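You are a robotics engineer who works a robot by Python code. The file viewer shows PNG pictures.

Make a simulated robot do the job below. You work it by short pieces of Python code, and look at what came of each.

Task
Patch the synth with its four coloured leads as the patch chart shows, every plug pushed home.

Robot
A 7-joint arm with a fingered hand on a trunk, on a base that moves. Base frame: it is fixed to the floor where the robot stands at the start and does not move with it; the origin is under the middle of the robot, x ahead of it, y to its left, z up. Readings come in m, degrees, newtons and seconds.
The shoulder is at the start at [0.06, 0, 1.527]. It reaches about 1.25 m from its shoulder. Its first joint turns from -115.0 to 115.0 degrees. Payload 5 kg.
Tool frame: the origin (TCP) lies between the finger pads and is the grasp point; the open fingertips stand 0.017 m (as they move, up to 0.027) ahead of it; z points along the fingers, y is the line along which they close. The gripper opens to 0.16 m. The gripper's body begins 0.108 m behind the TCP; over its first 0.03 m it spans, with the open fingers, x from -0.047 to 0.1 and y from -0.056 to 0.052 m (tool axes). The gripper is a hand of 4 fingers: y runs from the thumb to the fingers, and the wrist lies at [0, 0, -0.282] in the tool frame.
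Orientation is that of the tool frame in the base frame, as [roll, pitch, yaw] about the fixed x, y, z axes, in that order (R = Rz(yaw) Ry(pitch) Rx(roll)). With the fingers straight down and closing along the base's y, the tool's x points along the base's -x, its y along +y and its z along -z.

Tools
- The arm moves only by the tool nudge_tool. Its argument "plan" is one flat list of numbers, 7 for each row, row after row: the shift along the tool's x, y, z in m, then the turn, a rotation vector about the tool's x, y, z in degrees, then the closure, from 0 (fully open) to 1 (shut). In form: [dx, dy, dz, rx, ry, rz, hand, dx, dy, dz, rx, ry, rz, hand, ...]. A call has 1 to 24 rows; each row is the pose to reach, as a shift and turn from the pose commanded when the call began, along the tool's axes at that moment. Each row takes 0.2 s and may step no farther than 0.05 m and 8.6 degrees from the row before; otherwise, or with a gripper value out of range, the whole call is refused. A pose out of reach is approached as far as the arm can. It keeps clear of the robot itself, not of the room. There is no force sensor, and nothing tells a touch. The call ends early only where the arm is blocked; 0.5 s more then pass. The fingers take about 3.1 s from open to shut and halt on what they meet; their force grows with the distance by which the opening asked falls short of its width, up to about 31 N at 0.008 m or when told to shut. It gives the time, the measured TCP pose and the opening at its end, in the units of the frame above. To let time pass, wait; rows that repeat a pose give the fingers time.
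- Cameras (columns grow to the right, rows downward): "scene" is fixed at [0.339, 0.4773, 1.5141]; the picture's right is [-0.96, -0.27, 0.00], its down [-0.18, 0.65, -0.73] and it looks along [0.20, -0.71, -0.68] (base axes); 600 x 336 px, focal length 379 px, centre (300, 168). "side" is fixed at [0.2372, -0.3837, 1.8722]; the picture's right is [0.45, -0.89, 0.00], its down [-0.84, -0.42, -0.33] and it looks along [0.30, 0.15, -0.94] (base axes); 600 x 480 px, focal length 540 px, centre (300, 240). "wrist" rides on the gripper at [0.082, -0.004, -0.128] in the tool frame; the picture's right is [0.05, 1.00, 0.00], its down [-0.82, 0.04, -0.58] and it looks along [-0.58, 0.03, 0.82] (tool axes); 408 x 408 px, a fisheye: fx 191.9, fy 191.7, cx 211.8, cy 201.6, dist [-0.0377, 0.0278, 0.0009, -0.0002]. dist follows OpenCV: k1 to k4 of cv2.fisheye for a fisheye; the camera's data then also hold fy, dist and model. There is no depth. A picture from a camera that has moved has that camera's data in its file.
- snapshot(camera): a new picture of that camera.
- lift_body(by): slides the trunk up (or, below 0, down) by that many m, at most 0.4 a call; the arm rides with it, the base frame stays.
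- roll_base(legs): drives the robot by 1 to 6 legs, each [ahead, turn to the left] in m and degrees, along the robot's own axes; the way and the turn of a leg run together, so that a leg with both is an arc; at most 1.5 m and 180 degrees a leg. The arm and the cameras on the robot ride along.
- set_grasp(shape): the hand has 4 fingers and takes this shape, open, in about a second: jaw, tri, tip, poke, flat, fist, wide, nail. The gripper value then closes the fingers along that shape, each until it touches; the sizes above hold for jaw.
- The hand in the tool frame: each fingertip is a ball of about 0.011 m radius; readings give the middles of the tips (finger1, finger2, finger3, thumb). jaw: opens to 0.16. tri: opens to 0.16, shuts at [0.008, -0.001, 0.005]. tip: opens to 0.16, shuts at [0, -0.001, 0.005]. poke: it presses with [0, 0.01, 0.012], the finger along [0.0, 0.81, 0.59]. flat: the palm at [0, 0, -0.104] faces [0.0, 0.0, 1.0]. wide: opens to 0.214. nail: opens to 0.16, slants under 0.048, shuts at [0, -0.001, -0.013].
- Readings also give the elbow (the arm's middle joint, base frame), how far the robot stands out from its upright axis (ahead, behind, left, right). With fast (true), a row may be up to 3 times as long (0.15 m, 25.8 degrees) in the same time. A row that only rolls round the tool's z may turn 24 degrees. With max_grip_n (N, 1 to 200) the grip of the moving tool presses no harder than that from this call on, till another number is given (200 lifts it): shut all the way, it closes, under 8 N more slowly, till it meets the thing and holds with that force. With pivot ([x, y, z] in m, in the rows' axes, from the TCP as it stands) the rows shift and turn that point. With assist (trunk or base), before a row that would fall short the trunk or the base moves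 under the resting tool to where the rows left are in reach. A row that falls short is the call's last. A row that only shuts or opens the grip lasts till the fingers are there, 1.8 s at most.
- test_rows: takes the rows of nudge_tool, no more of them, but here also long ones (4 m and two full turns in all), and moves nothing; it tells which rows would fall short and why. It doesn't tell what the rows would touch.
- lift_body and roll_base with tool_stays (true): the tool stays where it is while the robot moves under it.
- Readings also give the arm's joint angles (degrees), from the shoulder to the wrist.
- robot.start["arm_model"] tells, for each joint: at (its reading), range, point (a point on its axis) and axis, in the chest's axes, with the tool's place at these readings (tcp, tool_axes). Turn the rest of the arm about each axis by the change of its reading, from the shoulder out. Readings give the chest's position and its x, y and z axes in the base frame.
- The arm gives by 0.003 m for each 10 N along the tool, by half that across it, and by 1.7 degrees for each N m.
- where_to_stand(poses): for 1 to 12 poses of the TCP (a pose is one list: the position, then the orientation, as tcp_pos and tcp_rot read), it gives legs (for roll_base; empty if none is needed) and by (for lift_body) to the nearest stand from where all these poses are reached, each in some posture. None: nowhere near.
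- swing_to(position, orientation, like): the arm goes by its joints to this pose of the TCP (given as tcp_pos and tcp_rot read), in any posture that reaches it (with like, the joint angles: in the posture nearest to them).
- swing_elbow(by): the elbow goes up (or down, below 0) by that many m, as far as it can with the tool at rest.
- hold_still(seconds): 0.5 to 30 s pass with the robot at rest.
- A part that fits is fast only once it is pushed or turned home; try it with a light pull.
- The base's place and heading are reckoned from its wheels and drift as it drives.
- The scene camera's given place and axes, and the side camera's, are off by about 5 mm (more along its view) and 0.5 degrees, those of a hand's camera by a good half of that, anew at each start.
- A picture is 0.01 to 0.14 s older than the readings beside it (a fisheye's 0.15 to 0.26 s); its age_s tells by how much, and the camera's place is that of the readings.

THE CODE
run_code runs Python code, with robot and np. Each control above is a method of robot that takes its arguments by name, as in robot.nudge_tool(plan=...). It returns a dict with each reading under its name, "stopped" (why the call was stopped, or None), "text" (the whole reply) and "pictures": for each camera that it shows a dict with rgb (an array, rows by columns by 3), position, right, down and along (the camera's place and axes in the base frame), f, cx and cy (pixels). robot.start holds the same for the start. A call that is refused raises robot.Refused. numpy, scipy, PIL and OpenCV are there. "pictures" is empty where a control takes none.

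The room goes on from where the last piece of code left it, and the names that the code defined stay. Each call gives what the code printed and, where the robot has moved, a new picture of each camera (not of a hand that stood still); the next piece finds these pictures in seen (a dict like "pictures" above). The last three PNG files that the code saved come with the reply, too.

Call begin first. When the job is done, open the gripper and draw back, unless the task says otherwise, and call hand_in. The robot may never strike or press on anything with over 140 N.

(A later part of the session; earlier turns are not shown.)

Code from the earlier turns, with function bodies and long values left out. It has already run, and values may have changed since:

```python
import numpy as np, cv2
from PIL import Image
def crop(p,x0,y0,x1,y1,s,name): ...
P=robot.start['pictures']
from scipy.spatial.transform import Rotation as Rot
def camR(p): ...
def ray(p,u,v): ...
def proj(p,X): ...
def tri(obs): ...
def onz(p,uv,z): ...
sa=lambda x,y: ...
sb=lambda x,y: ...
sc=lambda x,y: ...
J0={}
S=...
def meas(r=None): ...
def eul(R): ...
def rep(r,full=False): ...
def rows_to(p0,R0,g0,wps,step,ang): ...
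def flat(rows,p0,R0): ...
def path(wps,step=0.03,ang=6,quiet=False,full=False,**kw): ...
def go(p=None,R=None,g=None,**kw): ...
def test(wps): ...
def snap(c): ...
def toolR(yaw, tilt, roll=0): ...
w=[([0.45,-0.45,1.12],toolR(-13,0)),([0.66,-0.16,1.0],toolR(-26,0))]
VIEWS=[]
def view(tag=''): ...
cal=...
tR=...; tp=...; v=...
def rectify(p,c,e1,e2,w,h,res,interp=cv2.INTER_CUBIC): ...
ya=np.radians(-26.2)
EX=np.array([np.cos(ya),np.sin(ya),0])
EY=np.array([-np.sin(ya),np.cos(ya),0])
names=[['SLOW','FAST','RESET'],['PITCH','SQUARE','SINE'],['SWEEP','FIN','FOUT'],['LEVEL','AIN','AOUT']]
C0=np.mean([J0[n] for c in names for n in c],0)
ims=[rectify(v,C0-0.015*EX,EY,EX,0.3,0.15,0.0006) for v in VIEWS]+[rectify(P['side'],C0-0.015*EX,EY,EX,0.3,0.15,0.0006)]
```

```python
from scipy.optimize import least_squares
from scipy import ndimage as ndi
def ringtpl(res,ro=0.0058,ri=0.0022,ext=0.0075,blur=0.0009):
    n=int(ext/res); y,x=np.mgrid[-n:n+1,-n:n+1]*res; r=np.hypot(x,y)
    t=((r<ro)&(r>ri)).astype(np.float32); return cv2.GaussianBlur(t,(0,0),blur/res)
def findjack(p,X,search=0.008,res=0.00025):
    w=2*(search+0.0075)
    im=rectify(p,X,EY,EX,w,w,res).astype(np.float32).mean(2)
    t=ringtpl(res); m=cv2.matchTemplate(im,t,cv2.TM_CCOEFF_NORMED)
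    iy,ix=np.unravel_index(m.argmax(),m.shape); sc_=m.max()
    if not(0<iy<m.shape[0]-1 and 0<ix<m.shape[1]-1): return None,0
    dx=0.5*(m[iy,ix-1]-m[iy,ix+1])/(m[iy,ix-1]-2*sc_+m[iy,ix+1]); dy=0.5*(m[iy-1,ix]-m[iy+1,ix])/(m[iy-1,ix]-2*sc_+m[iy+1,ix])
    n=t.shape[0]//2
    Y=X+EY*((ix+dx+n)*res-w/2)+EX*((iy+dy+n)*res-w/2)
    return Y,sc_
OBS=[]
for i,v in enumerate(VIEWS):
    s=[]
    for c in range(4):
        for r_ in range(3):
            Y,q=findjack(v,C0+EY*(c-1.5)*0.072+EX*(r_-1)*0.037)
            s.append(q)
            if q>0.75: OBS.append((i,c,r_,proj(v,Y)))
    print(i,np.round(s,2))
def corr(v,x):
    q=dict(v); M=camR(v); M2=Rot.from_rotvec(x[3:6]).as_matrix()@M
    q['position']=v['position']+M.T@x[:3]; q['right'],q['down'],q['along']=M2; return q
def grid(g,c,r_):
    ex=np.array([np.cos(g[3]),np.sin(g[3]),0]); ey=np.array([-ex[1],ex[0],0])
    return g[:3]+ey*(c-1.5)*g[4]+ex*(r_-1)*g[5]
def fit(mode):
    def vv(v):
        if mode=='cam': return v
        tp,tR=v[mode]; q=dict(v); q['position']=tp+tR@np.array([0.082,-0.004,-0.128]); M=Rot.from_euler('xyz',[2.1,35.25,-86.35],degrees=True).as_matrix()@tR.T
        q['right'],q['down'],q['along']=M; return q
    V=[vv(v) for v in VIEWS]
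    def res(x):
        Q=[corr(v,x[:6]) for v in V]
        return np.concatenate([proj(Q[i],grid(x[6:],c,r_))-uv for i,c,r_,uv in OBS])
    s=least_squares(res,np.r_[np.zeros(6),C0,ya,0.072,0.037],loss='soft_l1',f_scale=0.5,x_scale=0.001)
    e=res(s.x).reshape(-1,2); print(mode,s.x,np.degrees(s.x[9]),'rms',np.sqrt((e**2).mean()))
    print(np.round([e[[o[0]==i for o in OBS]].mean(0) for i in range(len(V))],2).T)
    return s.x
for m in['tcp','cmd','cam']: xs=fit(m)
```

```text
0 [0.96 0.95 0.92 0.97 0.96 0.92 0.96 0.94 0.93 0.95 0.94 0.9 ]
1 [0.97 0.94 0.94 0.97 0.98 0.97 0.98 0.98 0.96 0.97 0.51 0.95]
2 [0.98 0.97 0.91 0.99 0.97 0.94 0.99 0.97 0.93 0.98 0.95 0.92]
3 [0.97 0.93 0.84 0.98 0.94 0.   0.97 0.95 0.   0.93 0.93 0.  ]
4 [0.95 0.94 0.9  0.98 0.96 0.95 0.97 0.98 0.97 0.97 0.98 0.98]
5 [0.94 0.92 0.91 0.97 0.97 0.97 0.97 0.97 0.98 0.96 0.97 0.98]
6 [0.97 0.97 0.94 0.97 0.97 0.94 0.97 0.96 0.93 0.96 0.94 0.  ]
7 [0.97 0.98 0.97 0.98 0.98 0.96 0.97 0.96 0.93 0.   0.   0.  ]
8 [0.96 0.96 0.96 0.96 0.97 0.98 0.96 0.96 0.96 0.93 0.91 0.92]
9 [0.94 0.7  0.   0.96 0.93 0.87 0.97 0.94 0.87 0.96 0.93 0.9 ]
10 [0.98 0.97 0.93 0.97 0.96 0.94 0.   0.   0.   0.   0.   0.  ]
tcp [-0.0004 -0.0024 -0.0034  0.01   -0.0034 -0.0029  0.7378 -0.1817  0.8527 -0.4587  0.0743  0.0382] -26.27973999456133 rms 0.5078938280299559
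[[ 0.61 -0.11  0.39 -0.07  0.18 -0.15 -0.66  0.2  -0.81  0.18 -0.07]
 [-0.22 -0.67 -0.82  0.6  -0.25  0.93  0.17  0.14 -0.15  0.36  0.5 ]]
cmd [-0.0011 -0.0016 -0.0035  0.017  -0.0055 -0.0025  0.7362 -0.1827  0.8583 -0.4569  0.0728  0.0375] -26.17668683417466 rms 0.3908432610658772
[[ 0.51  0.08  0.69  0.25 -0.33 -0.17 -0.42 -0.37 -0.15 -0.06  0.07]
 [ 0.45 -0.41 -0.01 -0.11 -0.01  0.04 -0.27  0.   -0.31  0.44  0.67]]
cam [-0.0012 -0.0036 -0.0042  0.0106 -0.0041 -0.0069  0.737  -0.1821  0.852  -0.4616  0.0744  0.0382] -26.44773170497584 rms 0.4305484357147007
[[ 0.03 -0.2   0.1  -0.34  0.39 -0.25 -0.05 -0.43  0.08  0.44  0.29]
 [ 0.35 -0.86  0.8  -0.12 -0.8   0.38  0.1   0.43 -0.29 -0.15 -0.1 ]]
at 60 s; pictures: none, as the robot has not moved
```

```python
go([0.66,-0.1,0.98],toolR(-26,10))
cal=[([0.70,0.07,0.93],toolR(-26,10)),([0.72,0.06,0.87],toolR(-26,20)),([0.70,0.12,0.87],toolR(34,20)),([0.69,0.06,0.88],toolR(-56,0))]
test(cal)
n0=len(VIEWS)
for p,R in cal:
    r=go(p,R); v=view('green')
    if r['stopped']: break
ims=[rectify(v,[0.685,0.075,0.82],EY,EX,0.12,0.12,0.0002) for v in VIEWS[n0:]]
Image.fromarray(np.vstack([np.hstack(ims[i*2:i*2+2]) for i in range(2)])).save('a.png')
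```

```text
t 61.7 stop None p [ 0.6588 -0.0986  0.9812] rot [-179.9, 10.1, 154.1] w 0.1595 dp_mm [-1.2  1.4  1.2] dR [-0.13 -0.05  0.08]
every row is in reach
fingertips at the last pose, as now bent (base frame): [[0.776, 0.155, 0.896], [0.765, 0.111, 0.875], [0.808, 0.104, 0.893], [0.613, 0.009, 0.877]]
t 63.7 stop None p [0.7    0.0719 0.9309] rot [-179.8, 10.0, 154.0] w 0.1595 dp_mm [0.  1.9 0.9] dR [-0.18  0.09 -0.03]
t 65.2 stop None p [0.7222 0.0606 0.8697] rot [179.7, 19.9, 154.2] w 0.1595 dp_mm [ 2.2  0.6 -0.3] dR [ 0.3  -0.03  0.3 ]
t 68.2 stop None p [0.6988 0.1206 0.8706] rot [-179.9, 20.1, -146.0] w 0.1599 dp_mm [-1.2  0.6  0.6] dR [-0.02 -0.14 -0.03]
t 72.4 stop None p [0.6911 0.0619 0.8798] rot [180.0, -0.1, 124.1] w 0.1599 dp_mm [ 1.1  1.9 -0.2] dR [0.08 0.06 0.1 ]
at 73 s; pictures: scene, wrist, side, a.png
```

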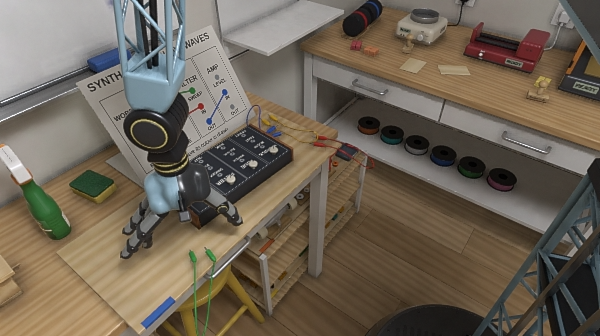

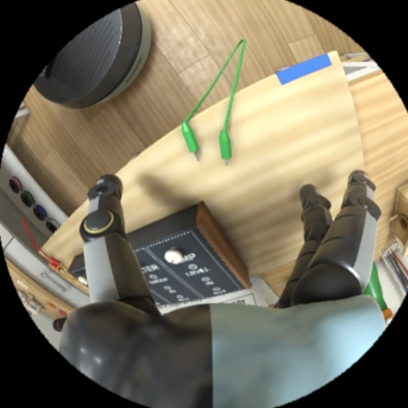

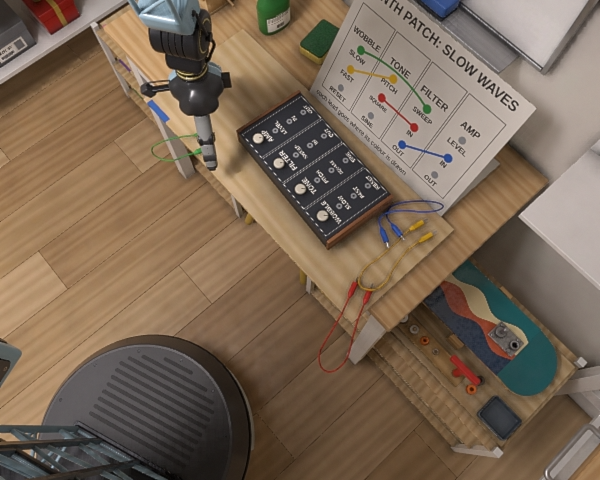

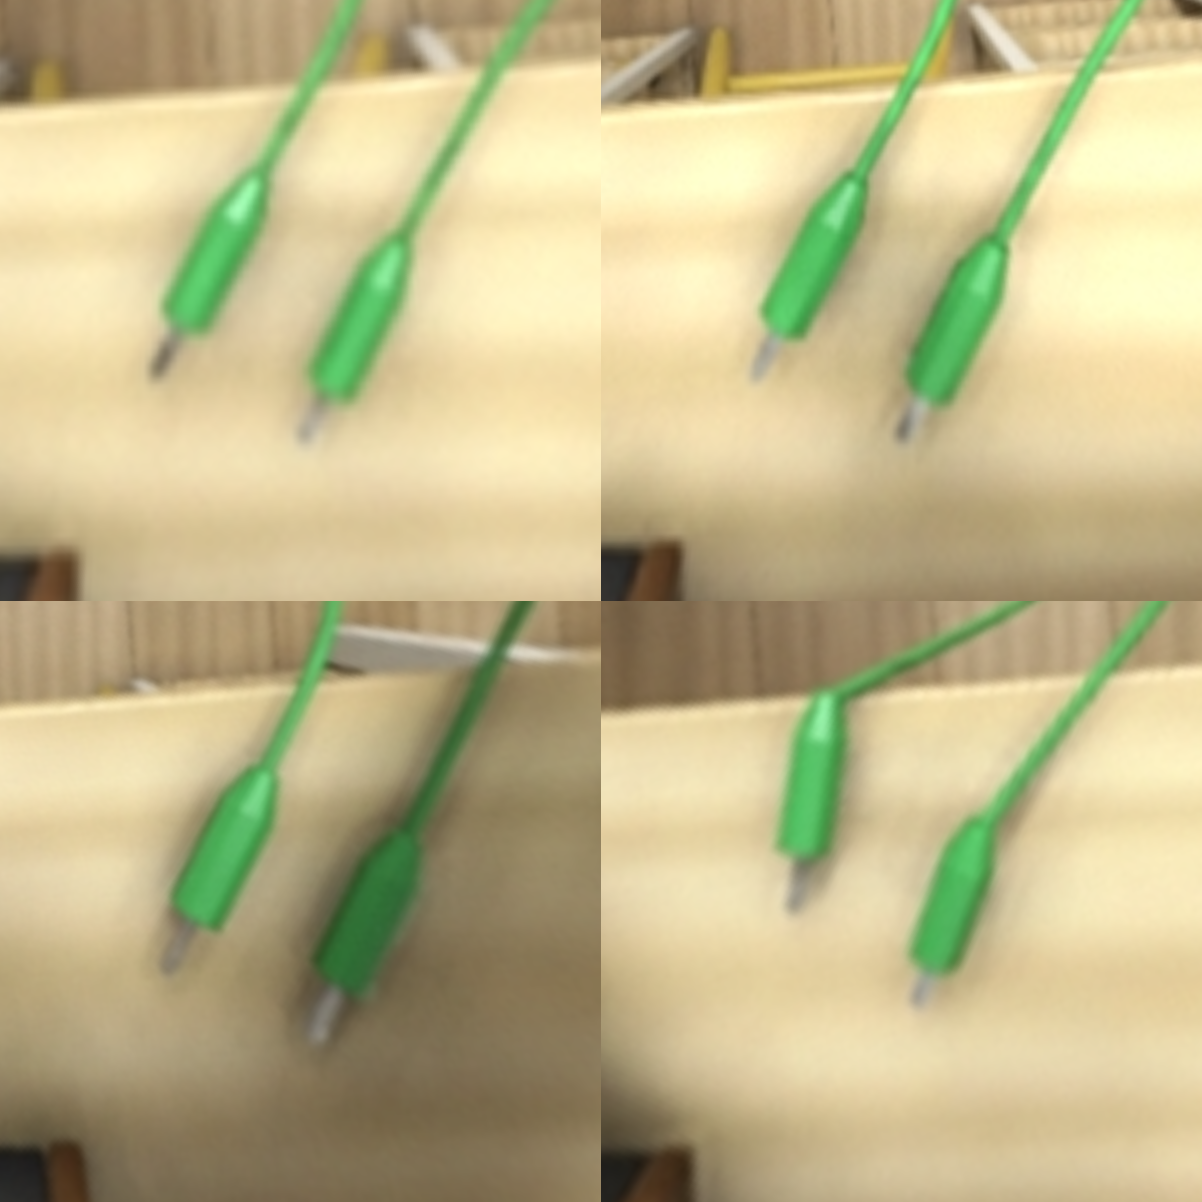

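```python
Image.fromarray(np.vstack([np.hstack([cv2.resize(VIEWS[n0+i*2+j]['rgb'],None,fx=1.7,fy=1.7,interpolation=cv2.INTER_CUBIC) for j in range(2)]) for i in range(2)])).save('a.png')
def cr(p,x0,y0,x1,y1,s):
    im=p['rgb'] if isinstance(p,dict) else p
    return np.array(Image.fromarray(im[y0:y1,x0:x1]).resize((int((x1-x0)*s),int((y1-y0)*s)),Image.LANCZOS))
Image.fromarray(np.vstack([np.hstack([cr(P['side'],120,90,260,200,5),cr(seen['side'],120,90,260,200,5)]),np.hstack([cr(P['scene'],130,226,270,336,5),cr(seen['scene'],130,226,270,336,5)])])).save('b.png')
```

```text
at 73 s; pictures: a.png, b.png
```

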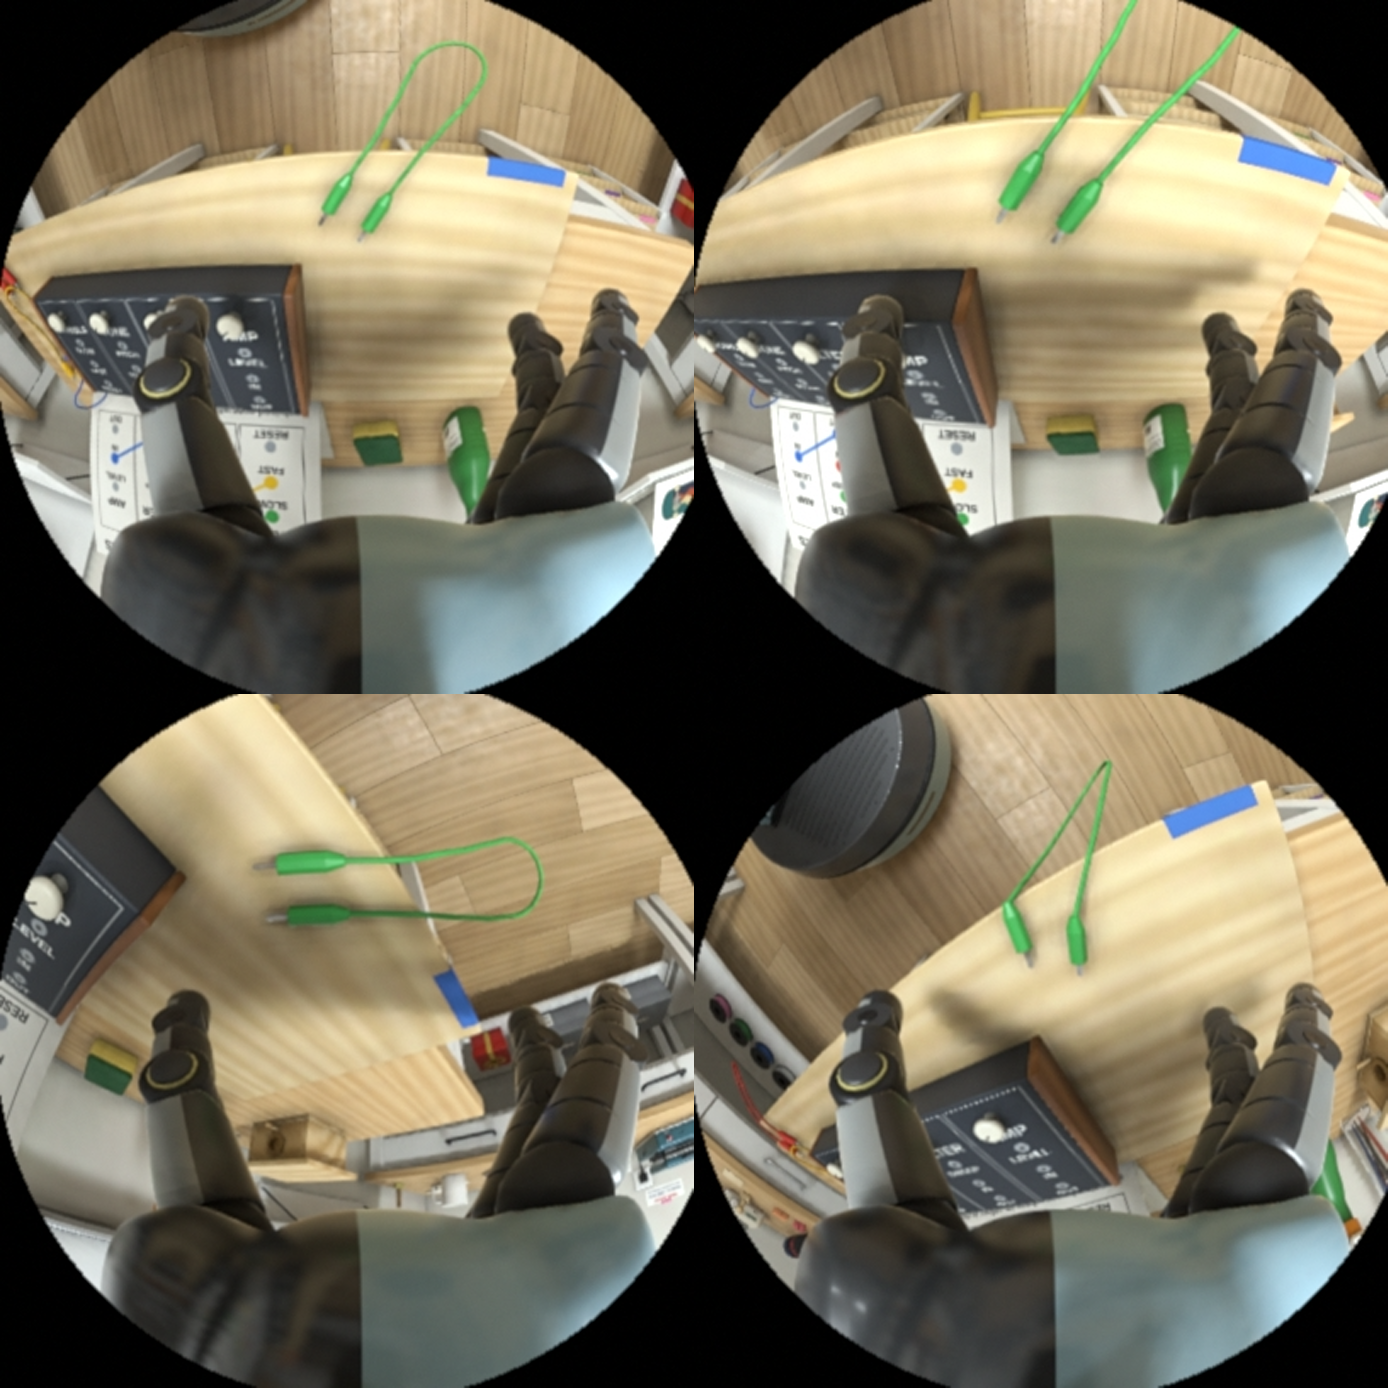

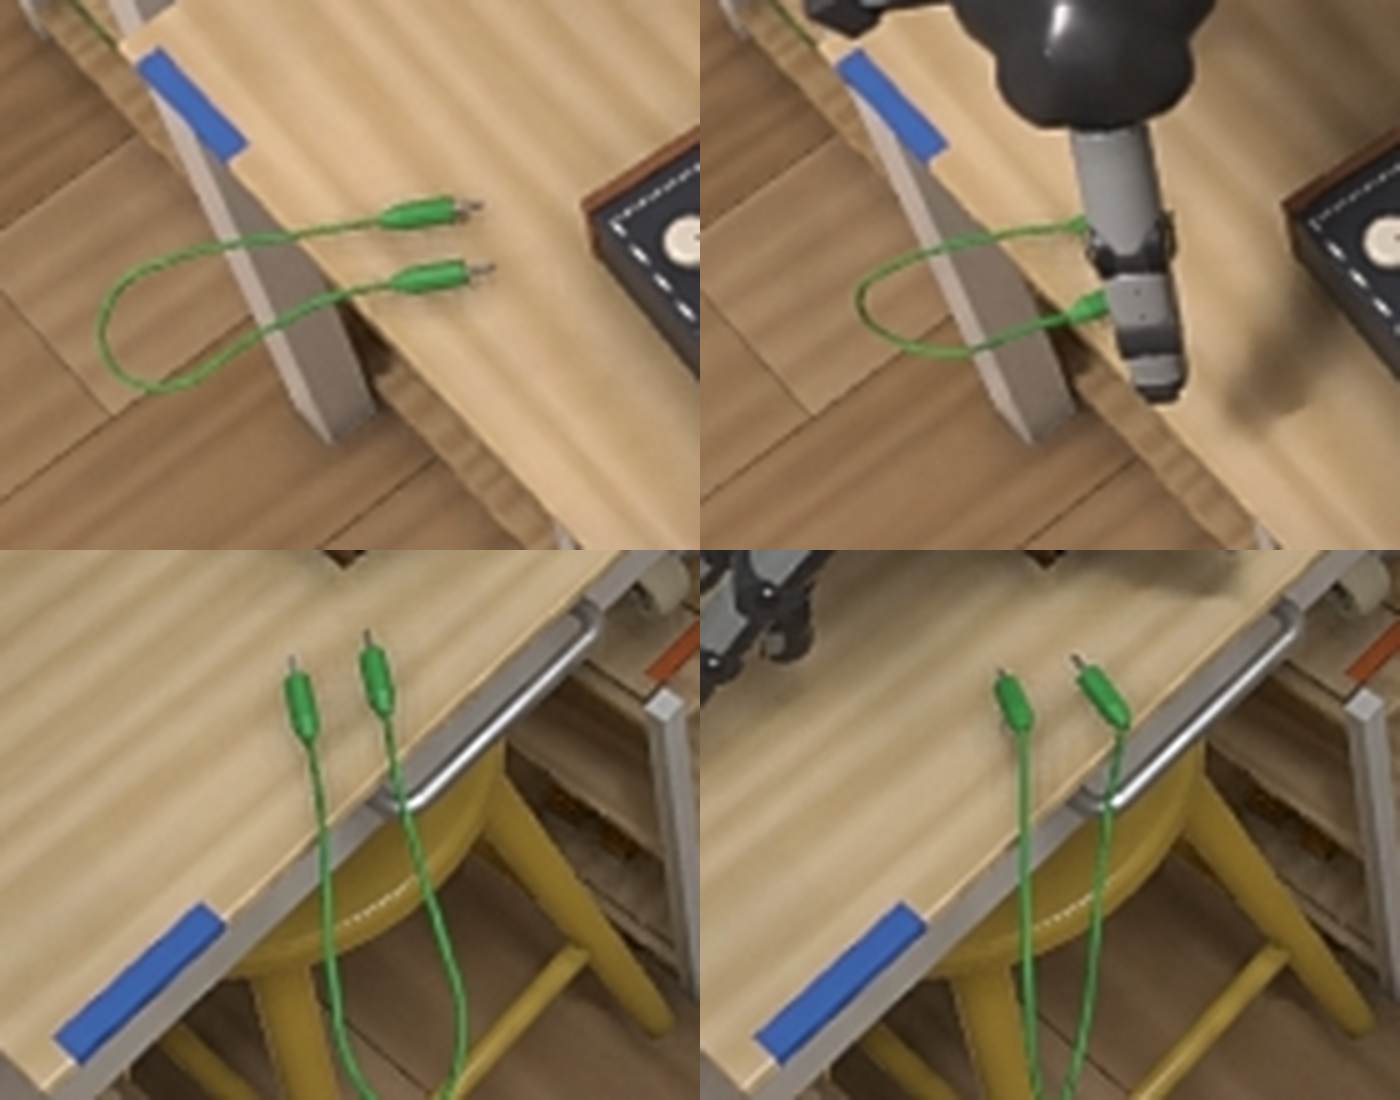

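```python
V=VIEWS
print('green apex before',tri([(V[n0],(470/1.7,46/1.7)),(V[n0+2],(541/1.7,(880-694)/1.7)),(P['side'],(120+108/5,90+355/5))]))
print('green apex now',tri([(V[n0+3],((1108-694)/1.7,(763-694)/1.7)),(seen['side'],(120+(860-700)/5,90+305/5))]))
print('red apex',tri([(P['side'],sc(190,1010)),(P['scene'],sb(1213,585)),(V[0],(198/3,178/3))]))
print('yel apex',tri([(P['side'],sc(375,592)),(P['scene'],sb(991,470)),(V[0],(240/3,383/3))]))
print('blue apex',tri([(P['side'],sc(765,180)),(P['scene'],sb(745,340))]))
print(robot.start['text'])
```

```text
green apex before (array([0.5969, 0.2079, 0.7557]), [0.20951954670116318, 1.6032886836874736, 0.9363185711110907])
green apex now (array([0.6337, 0.2045, 0.7417]), [0.6958513539802397, 0.44600256385072473])
red apex (array([ 0.3576, -0.3808,  0.7506]), [2.400864754869637, 2.0275811050900305, 3.0069502443912337])
yel apex (array([ 0.53  , -0.3776,  0.8245]), [1.570393483952897, 2.4234788166982946, 3.3417995244636343])
blue apex (array([ 0.7439, -0.4491,  0.862 ]), [2.6831222243229216, 1.7550189524883064])
t: 0.0
tcp_pos: [0.302, -0.67, 1.0954]
tcp_rot: [-180.0, 0.0, 180.0]
gripper_width: 0.16
shape: jaw
fingertips: [[0.0301, 0.0898, 0.0067], [0.0004, 0.0897, 0.0066], [-0.0297, 0.0903, 0.0068], [0.0005, -0.0919, 0.0042]]
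joint angles: [91.4, 63.0, 30.7, 92.4, -47.1, 38.4, -126.1]
elbow: [0.0724, -0.46, 1.7202]
trunk travel left (down, up): [-0.882, 0.108]
robot x, y, heading: [-0.0044, 0.0011, 0.0]
stands out: [0.372, 0.31, 0.35, 0.778]
chest position: [-0.0001, 0.0003, 1.5274]
chest axes: [[1.0, 0.0, 0.0], [0.0, 1.0, 0.0003], [0.0, -0.0003, 1.0]]
at 73 s; pictures: none, as the robot has not moved
```

```python
a=VIEWS[-1]; b=seen['wrist']
robot.hold_still(seconds=1.0); c=snap('wrist'); s2=snap('side'); sc2=snap('scene')
Image.fromarray(np.hstack([cr(x,165,20,275,180,4.5) for x in (a,b,c)])).save('a.png')
Image.fromarray(np.hstack([cr(x,300,180,460,390,4) for x in (P['side'],s2)])).save('b.png')
```

```text
at 74 s; pictures: scene, wrist, side, a.png, b.png
```

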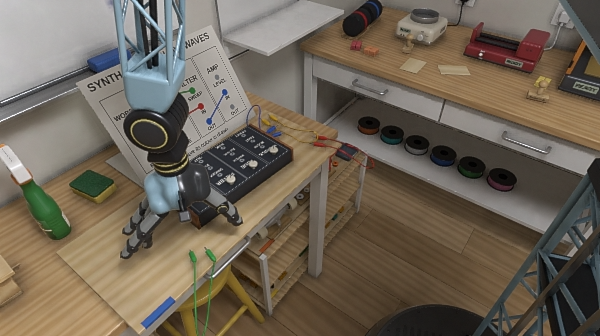

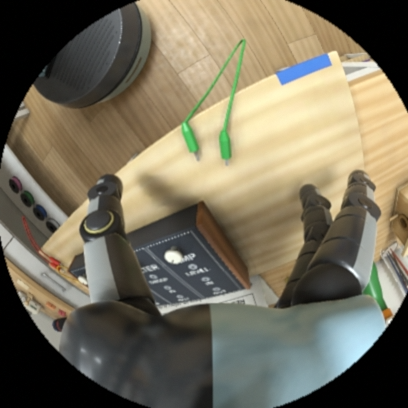

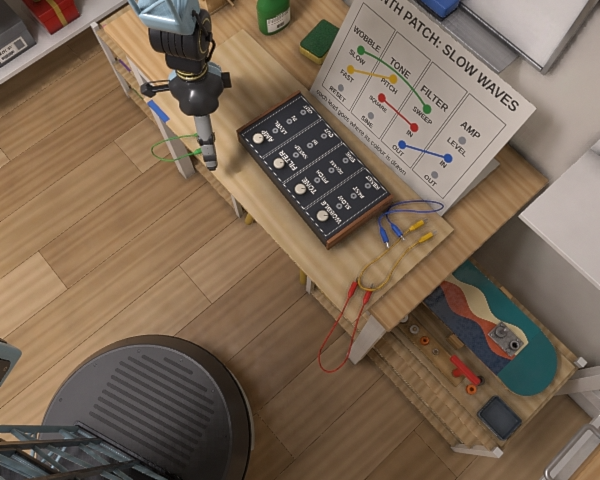

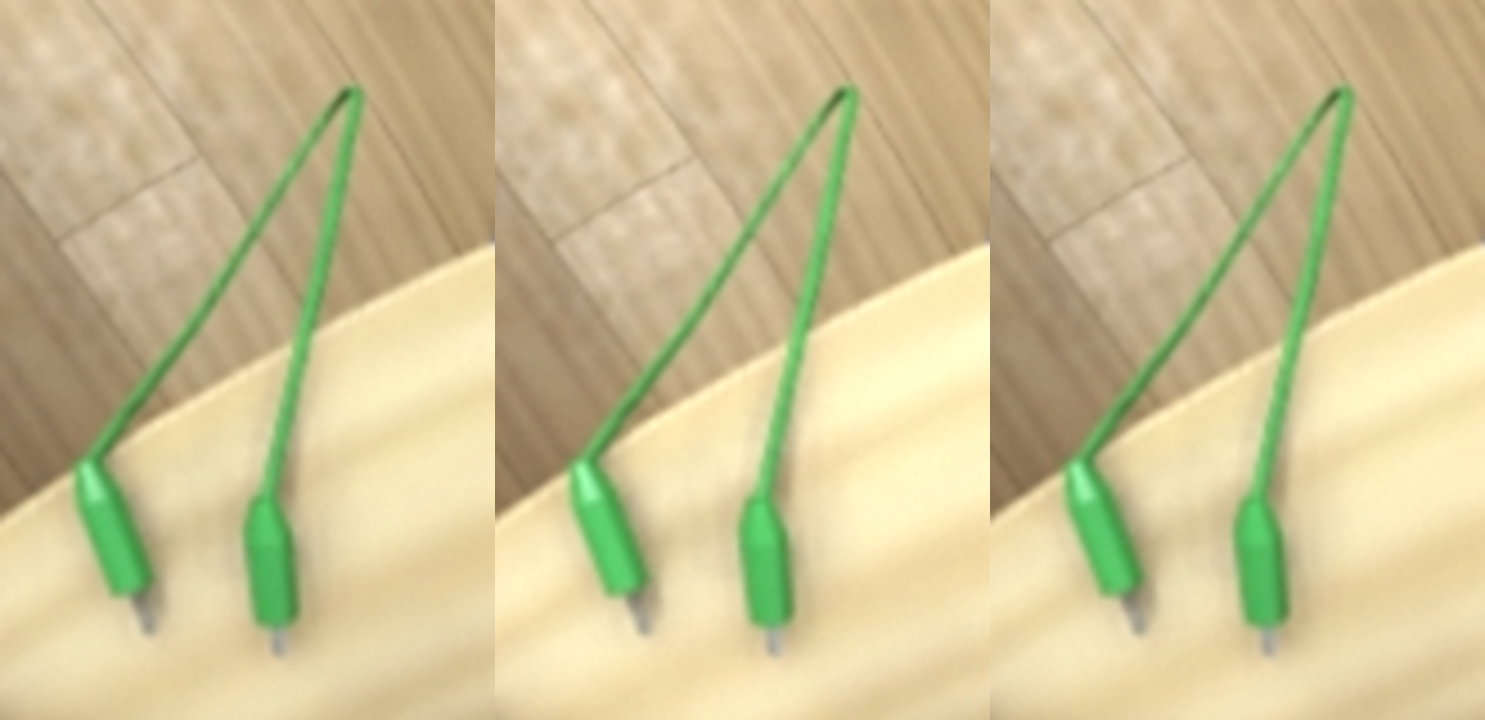

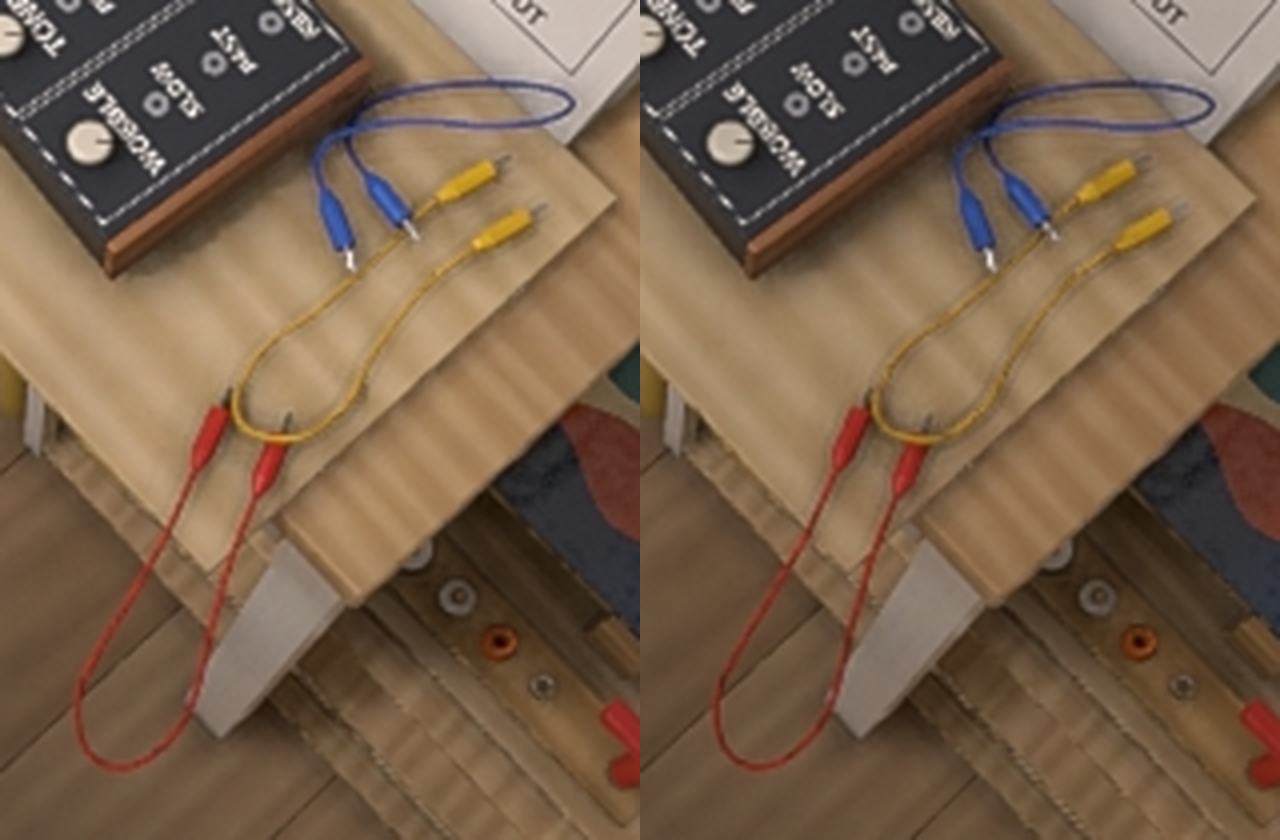

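```python
T0=np.array([0.082,-0.004,-0.128]); M0=Rot.from_euler('xyz',[2.1,35.25,-86.35],degrees=True).as_matrix()
# nominal mount as the pictures' own data use it
Ms=Rot.from_matrix([camR(v)@v['tcp'][1] for v in VIEWS]).mean(); M0=Ms.as_matrix(); print(Ms.as_euler('xyz',degrees=True),M0)
INTR={k:VIEWS[0][k] for k in('f','fy','cx','cy','dist','model')}
def camat(p,R,x=None,rgb=None):
    x=XM if x is None else x
    q=dict(INTR); q['position']=p+R@(T0+x[:3]); M=Rot.from_rotvec(x[3:6]).as_matrix()@M0@R.T
    q['right'],q['down'],q['along']=M; q['rgb']=rgb; return q
def camtcp(v):
    R=camR(v).T@M0; return v['position']-R@T0,R
NV=11
OB=[o for o in OBS]
def unpack(x):
    return [(VIEWS[i]['cmd'][0]+x[12+6*i:15+6*i],Rot.from_rotvec(x[15+6*i:18+6*i]).as_matrix()@VIEWS[i]['cmd'][1]) for i in range(NV)]
def res(x):
    PS=unpack(x); out=[x[:3]/0.003,x[3:6]/0.007]
    for i,(p,R) in enumerate(PS):
        q=camat(p,R,x[:6]); o=[b for b in OB if b[0]==i]
        out.append(((proj(q,np.array([grid(x[6:12],c,r_) for _,c,r_,_ in o]))-np.array([b[3] for b in o]))/0.15).ravel())
        for (pp,RR),sp,sr in((VIEWS[i]['cmd'],0.0008,0.002),(VIEWS[i]['tcp'],0.001,0.003),(camtcp(VIEWS[i]),0.001,0.003)):
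            out+=[(p-pp)/sp,Rot.from_matrix(R@RR.T).as_rotvec()/sr]
    return np.concatenate(out)
s=least_squares(res,np.r_[np.zeros(6),C0,ya,0.073,0.0375,np.zeros(6*NV)],loss='soft_l1',f_scale=1.5,x_scale=0.001)
XM=s.x[:6].copy(); G=s.x[6:12].copy(); cov=np.linalg.inv(s.jac.T@s.jac)
print(XM,G,np.degrees(G[3]),'\nsd',np.sqrt(np.diag(cov))[:12],s.cost)
for i,(p,R) in enumerate(unpack(s.x)):
    print(i,*[np.round((p-pp)*1000,1) for pp in(VIEWS[i]['cmd'][0],VIEWS[i]['tcp'][0],camtcp(VIEWS[i])[0])],np.round(np.degrees(s.x[15+6*i:18+6*i]),2))
def fused(v):
    L=[v['cmd'],v['tcp'],camtcp(v)]; w=np.array([0.44,0.28,0.28])
    return sum(a*l[0] for a,l in zip(w,L)),Rot.from_matrix([l[1] for l in L]).mean(w).as_matrix()
def cam(v): return camat(*fused(v),rgb=v['rgb'])
ims=[rectify(cam(v),[0.72,0.16,0.815],EY,EX,0.12,0.08,0.0002) for v in VIEWS[n0:]]
Image.fromarray(np.vstack([np.hstack(ims[i*2:i*2+2]) for i in range(2)])).save('a.png')
```

```text
[  2.0831  35.2571 -86.3945] [[ 0.0514  0.9987 -0.    ]
 [-0.815   0.0419 -0.578 ]
 [-0.5772  0.0297  0.816 ]]
[ 0.0025 -0.0009 -0.0022  0.0079 -0.0043 -0.0025] [ 0.7368 -0.1822  0.8556 -0.4571  0.0735  0.0377] -26.1918454638688 
sd [0.0007 0.0005 0.001  0.001  0.0022 0.0017 0.0003 0.0003 0.0011 0.0027 0.0003 0.0002] 67.10207921195598
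0 [2.  1.  0.4] [ 0.2  0.3 -1.2] [ 0.2 -0.4  0.2] [ 0.   -0.1  -0.14]
1 [ 0.2  0.7 -0.5] [-0.8 -0.3 -1.5] [-1.5  0.  -0.6] [-0.   -0.04 -0.17]
2 [ 0.8  1.  -1.2] [-0.8  0.6  0. ] [ 0.4 -0.4  0.8] [0.07 0.03 0.18]
3 [ 0.2  1.  -1.3] [ 0.4 -1.2  0.9] [-0.1 -1.   0.1] [ 0.05  0.07 -0.09]
4 [-0.3  0.4 -0.2] [-0.3 -0.7 -0.3] [-0.3  1.4 -0.4] [0.04 0.03 0.17]
5 [-0.   0.5  0.2] [-1.  -2.8 -0.4] [-0.5 -0.  -0.1] [-0.    0.06  0.08]
6 [-0.4 -0.5  0.2] [ 0.1 -0.7 -0.6] [ 0.   0.5 -0.7] [-0.06  0.09 -0.08]
7 [-0.5  0.   0.8] [-0.2  0.1  0.7] [ 0.3 -0.9  0.5] [-0.1   0.09 -0.01]
8 [-0.1 -0.5  1.4] [ 0.4 -0.6 -0.2] [-0.3 -0.8 -0.3] [0.09 0.01 0.14]
9 [0.4 1.3 1.1] [ 0.2 -1.6  0.3] [-0.3 -0.4 -0.3] [ 0.09  0.18 -0.07]
10 [-0.1 -0.3  1.3] [0.4 0.1 0.8] [ 1.   0.8 -0.8] [0.07 0.08 0.02]
at 74 s; pictures: a.png
```

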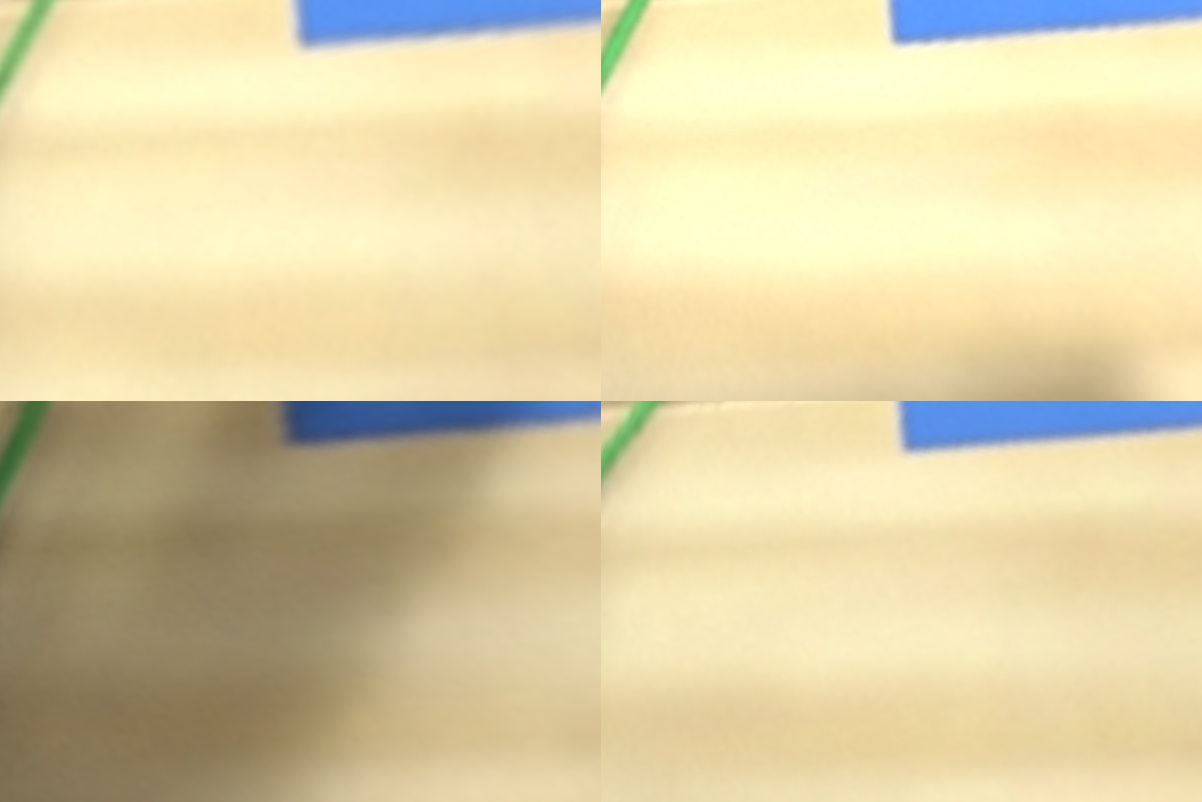

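```python
def rpt(c,e1,e2,w,h,res,x,y): return np.asarray(c)+np.asarray(e1)*(x*res-w/2)+np.asarray(e2)*(y*res-h/2)
px=[(300,46),(894-601,43),(285,444-401),(904-601,451-401)]
ob=[(cam(v),proj(cam(v),rpt([0.72,0.16,0.815],EY,EX,0.12,0.08,0.0002,*q))) for v,q in zip(VIEWS[n0:],px)]
TAPE,e=tri(ob); print('tape',TAPE,e)
# green plug features from the first three close views
def back(v,x,y): return proj(v,rpt([0.685,0.075,0.82],EY,EX,0.12,0.12,0.0002,x,y))
for nm,pp in {'g2face':[(184,326),(783-601,328),(196,918-601)],'g2rear':[(260,175),(858-601,176),(267,768-601)],'g2tip':[(156,380),(755-601,380),(166,973-601)],
 'g1face':[(331,393),(928-601,396),(340,982-601)],'g1rear':[(405,240),(1001-601,242),(410,832-601)],'g1tip':[(303,444),(900-601,443),(316,1043-601)]}.items():
    print(nm,tri([(cam(v),back(v,*q)) for v,q in zip(VIEWS[n0:n0+3],pp)]))
JK={names[c][r_]:grid(G,c,r_) for c in range(4) for r_ in range(3)}
EX=np.array([np.cos(G[3]),np.sin(G[3]),0]); EY=np.array([-EX[1],EX[0],0]); ZP=G[2]
for k in JK: print(k,JK[k],np.round((J0[k]-JK[k])*1000,1))
```

```text
tape [0.6942 0.1751 0.8099] [0.11814378927264149, 0.26957177113179687, 0.6079009901456137, 0.5098165738111587]
g2face (array([0.6776, 0.0531, 0.8214]), [0.65023754462496, 0.5377061914879414, 0.9090835201028408])
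g2rear (array([0.6578, 0.0795, 0.8187]), [0.6215676231431989, 0.6546243417936461, 0.5326302985595972])
g2tip (array([0.6852, 0.0429, 0.8204]), [0.6431312049817522, 0.6153621948740814, 0.759660387791524])
g1face (array([0.703 , 0.0733, 0.8206]), [0.7049896809527122, 0.8356884520828148, 1.3806836104391433])
g1rear (array([0.6829, 0.1001, 0.8183]), [0.5559970861920619, 0.6433238662987588, 0.8075637480786525])
g1tip (array([0.7099, 0.0638, 0.821 ]), [0.46800289612393675, 0.8468083734153581, 0.22810135087651895])
SLOW [ 0.6543 -0.2645  0.8556] [-0.8  3.3  5.4]
FAST [ 0.6882 -0.2811  0.8556] [-0.5  3.9  5.6]
RESET [ 0.722  -0.2977  0.8556] [-0.7  4.   5.7]
PITCH [ 0.6868 -0.1985  0.8556] [-0.2  3.4  4.7]
SQUARE [ 0.7206 -0.2151  0.8556] [-0.2  3.8  4.2]
SINE [ 0.7544 -0.2318  0.8556] [-0.5  3.4  4.8]
SWEEP [ 0.7192 -0.1325  0.8556] [-0.6  3.5  4.9]
FIN [ 0.7531 -0.1492  0.8556] [-0.5  3.6  5. ]
FOUT [ 0.7869 -0.1658  0.8556] [-0.3  3.1  5. ]
LEVEL [ 0.7517 -0.0666  0.8556] [0.1 2.9 3.9]
AIN [ 0.7855 -0.0832  0.8556] [-0.3  2.9  5. ]
AOUT [ 0.8193 -0.0998  0.8556] [-0.4  2.8  5.4]
at 74 s; pictures: none, as the robot has not moved
```

```python
go([0.70,0.08,0.92],toolR(-26,0),quiet=True)
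go([0.80,0.11,0.90],toolR(-26,0),0.86,quiet=True)
go([0.80,0.11,0.84],quiet=True)
for z in [0.838,0.835,0.832,0.830,0.828,0.826,0.824]:
    r=go([0.80,0.11,z],quiet=True); r=robot.hold_still(seconds=0.5)
    t=np.array(r['fingertips']); print(z,r['tcp_pos'],r['tcp_rot'],r['gripper_width'],t[1],t[3],r['stopped'])
v=view('probe'); crop(v,100,100,330,280,5,'a.png')
go([0.80,0.11,0.86])
```

```text
0.838 [0.799, 0.1118, 0.8369] [179.7, 0.1, 154.2] 0.0212 [0.0001 0.0174 0.0045] [-0.0009 -0.0206  0.003 ] None
0.835 [0.8001, 0.1118, 0.8353] [179.7, 0.1, 154.2] 0.0227 [-0.0002  0.0219  0.0058] [ 0.0001 -0.0232  0.004 ] None
0.832 [0.7996, 0.1111, 0.8332] [179.7, 0.1, 154.2] 0.0227 [-0.0002  0.0219  0.0058] [ 0.0001 -0.0232  0.004 ] None
0.83 [0.799, 0.1102, 0.8294] [179.7, 0.1, 154.2] 0.0227 [-0.0002  0.0219  0.0058] [ 0.0001 -0.0232  0.004 ] None
0.828 [0.7995, 0.1111, 0.8285] [179.7, 0.1, 154.2] 0.0227 [-0.0002  0.0219  0.0058] [ 0.0001 -0.0232  0.004 ] None
0.826 [0.7998, 0.1111, 0.8277] [179.9, 0.1, 154.1] 0.0231 [-0.0002  0.0219  0.0058] [ 0.0001 -0.0232  0.004 ] None
0.824 [0.8003, 0.1119, 0.8283] [-179.9, 0.1, 154.0] 0.0229 [-0.0002  0.0219  0.0058] [ 0.0001 -0.0232  0.004 ] None
t 86.2 stop None p [0.7995 0.112  0.8603] rot [179.8, 0.2, 154.2] w 0.0224 dp_mm [-0.5  2.   0.3] dR [ 0.09 -0.27  0.2 ]
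at 86 s; pictures: scene, wrist, side, a.png
```

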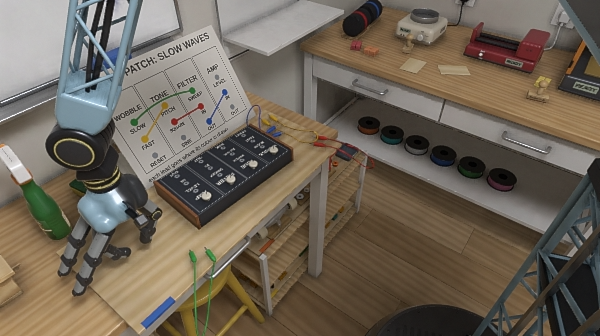

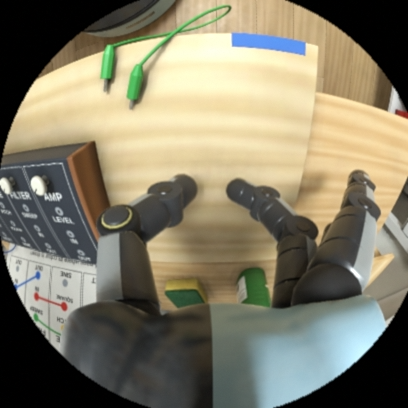

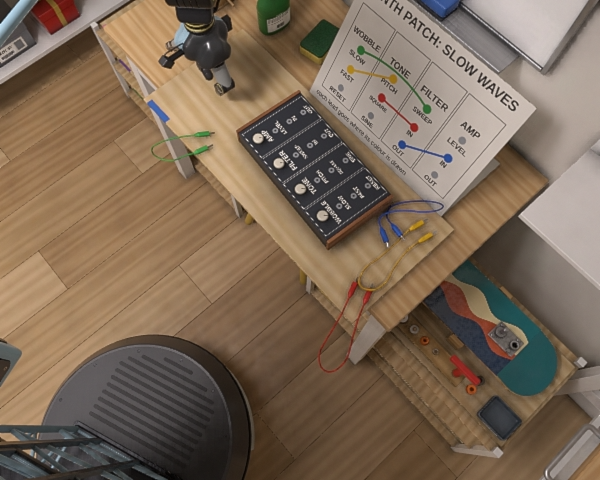

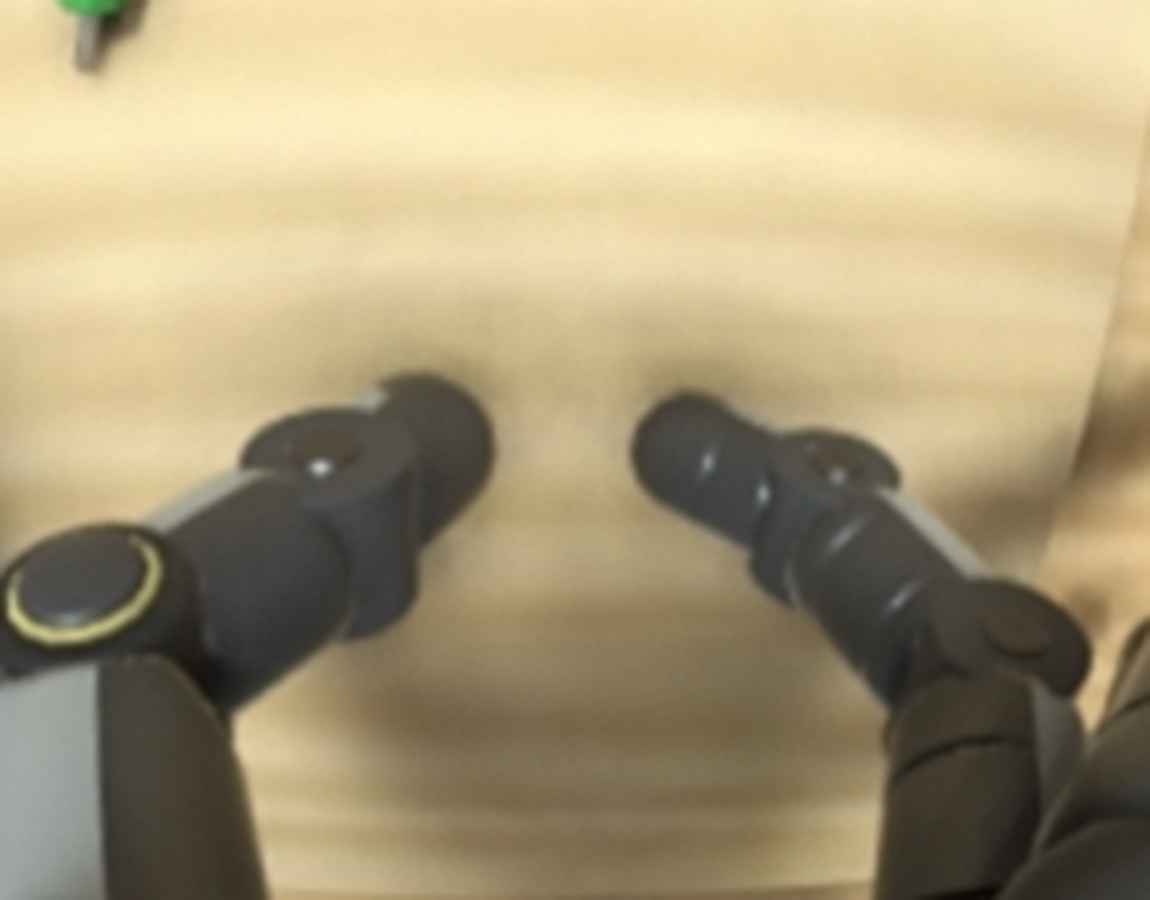

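```python
ZT=0.8115
def grid_im(p,c,w,h,res,tick=0.01):
    # top view with base axes: picture right = -y, up = +x
    im=rectify(p,c,[0,-1,0],[-1,0,0],w,h,res).copy()
    for y in np.arange(np.ceil((c[1]-w/2)/tick),np.floor((c[1]+w/2)/tick)+1)*tick:
        u=int(round((c[1]-y+w/2)/res)); cv2.putText(im,'%d'%round(y*1000),(u-14,12),0,0.4,(255,0,255),1)
        for x in np.arange(np.ceil((c[0]-h/2)/tick),np.floor((c[0]+h/2)/tick)+1)*tick:
            vv=int(round((c[0]-x+h/2)/res)); cv2.circle(im,(u,vv),1,(255,0,255),-1)
    for x in np.arange(np.ceil((c[0]-h/2)/tick),np.floor((c[0]+h/2)/tick)+1)*tick:
        vv=int(round((c[0]-x+h/2)/res)); cv2.putText(im,'%d'%round(x*1000),(0,vv+4),0,0.4,(255,0,255),1)
    return im
def save(ims,name='a.png'):
    if isinstance(ims,list):
        h=max(i.shape[0] for i in ims); ims=np.hstack([np.pad(i,((0,h-i.shape[0]),(0,4),(0,0))) for i in ims])
    Image.fromarray(ims).save(name)
v=view('g')
save([grid_im(cam(x),[0.685,0.075,ZT+0.0055],0.1,0.1,0.0002) for x in (VIEWS[n0+3],VIEWS[-2],v)])
```

```text
at 87 s; pictures: scene, wrist, side, a.png
```

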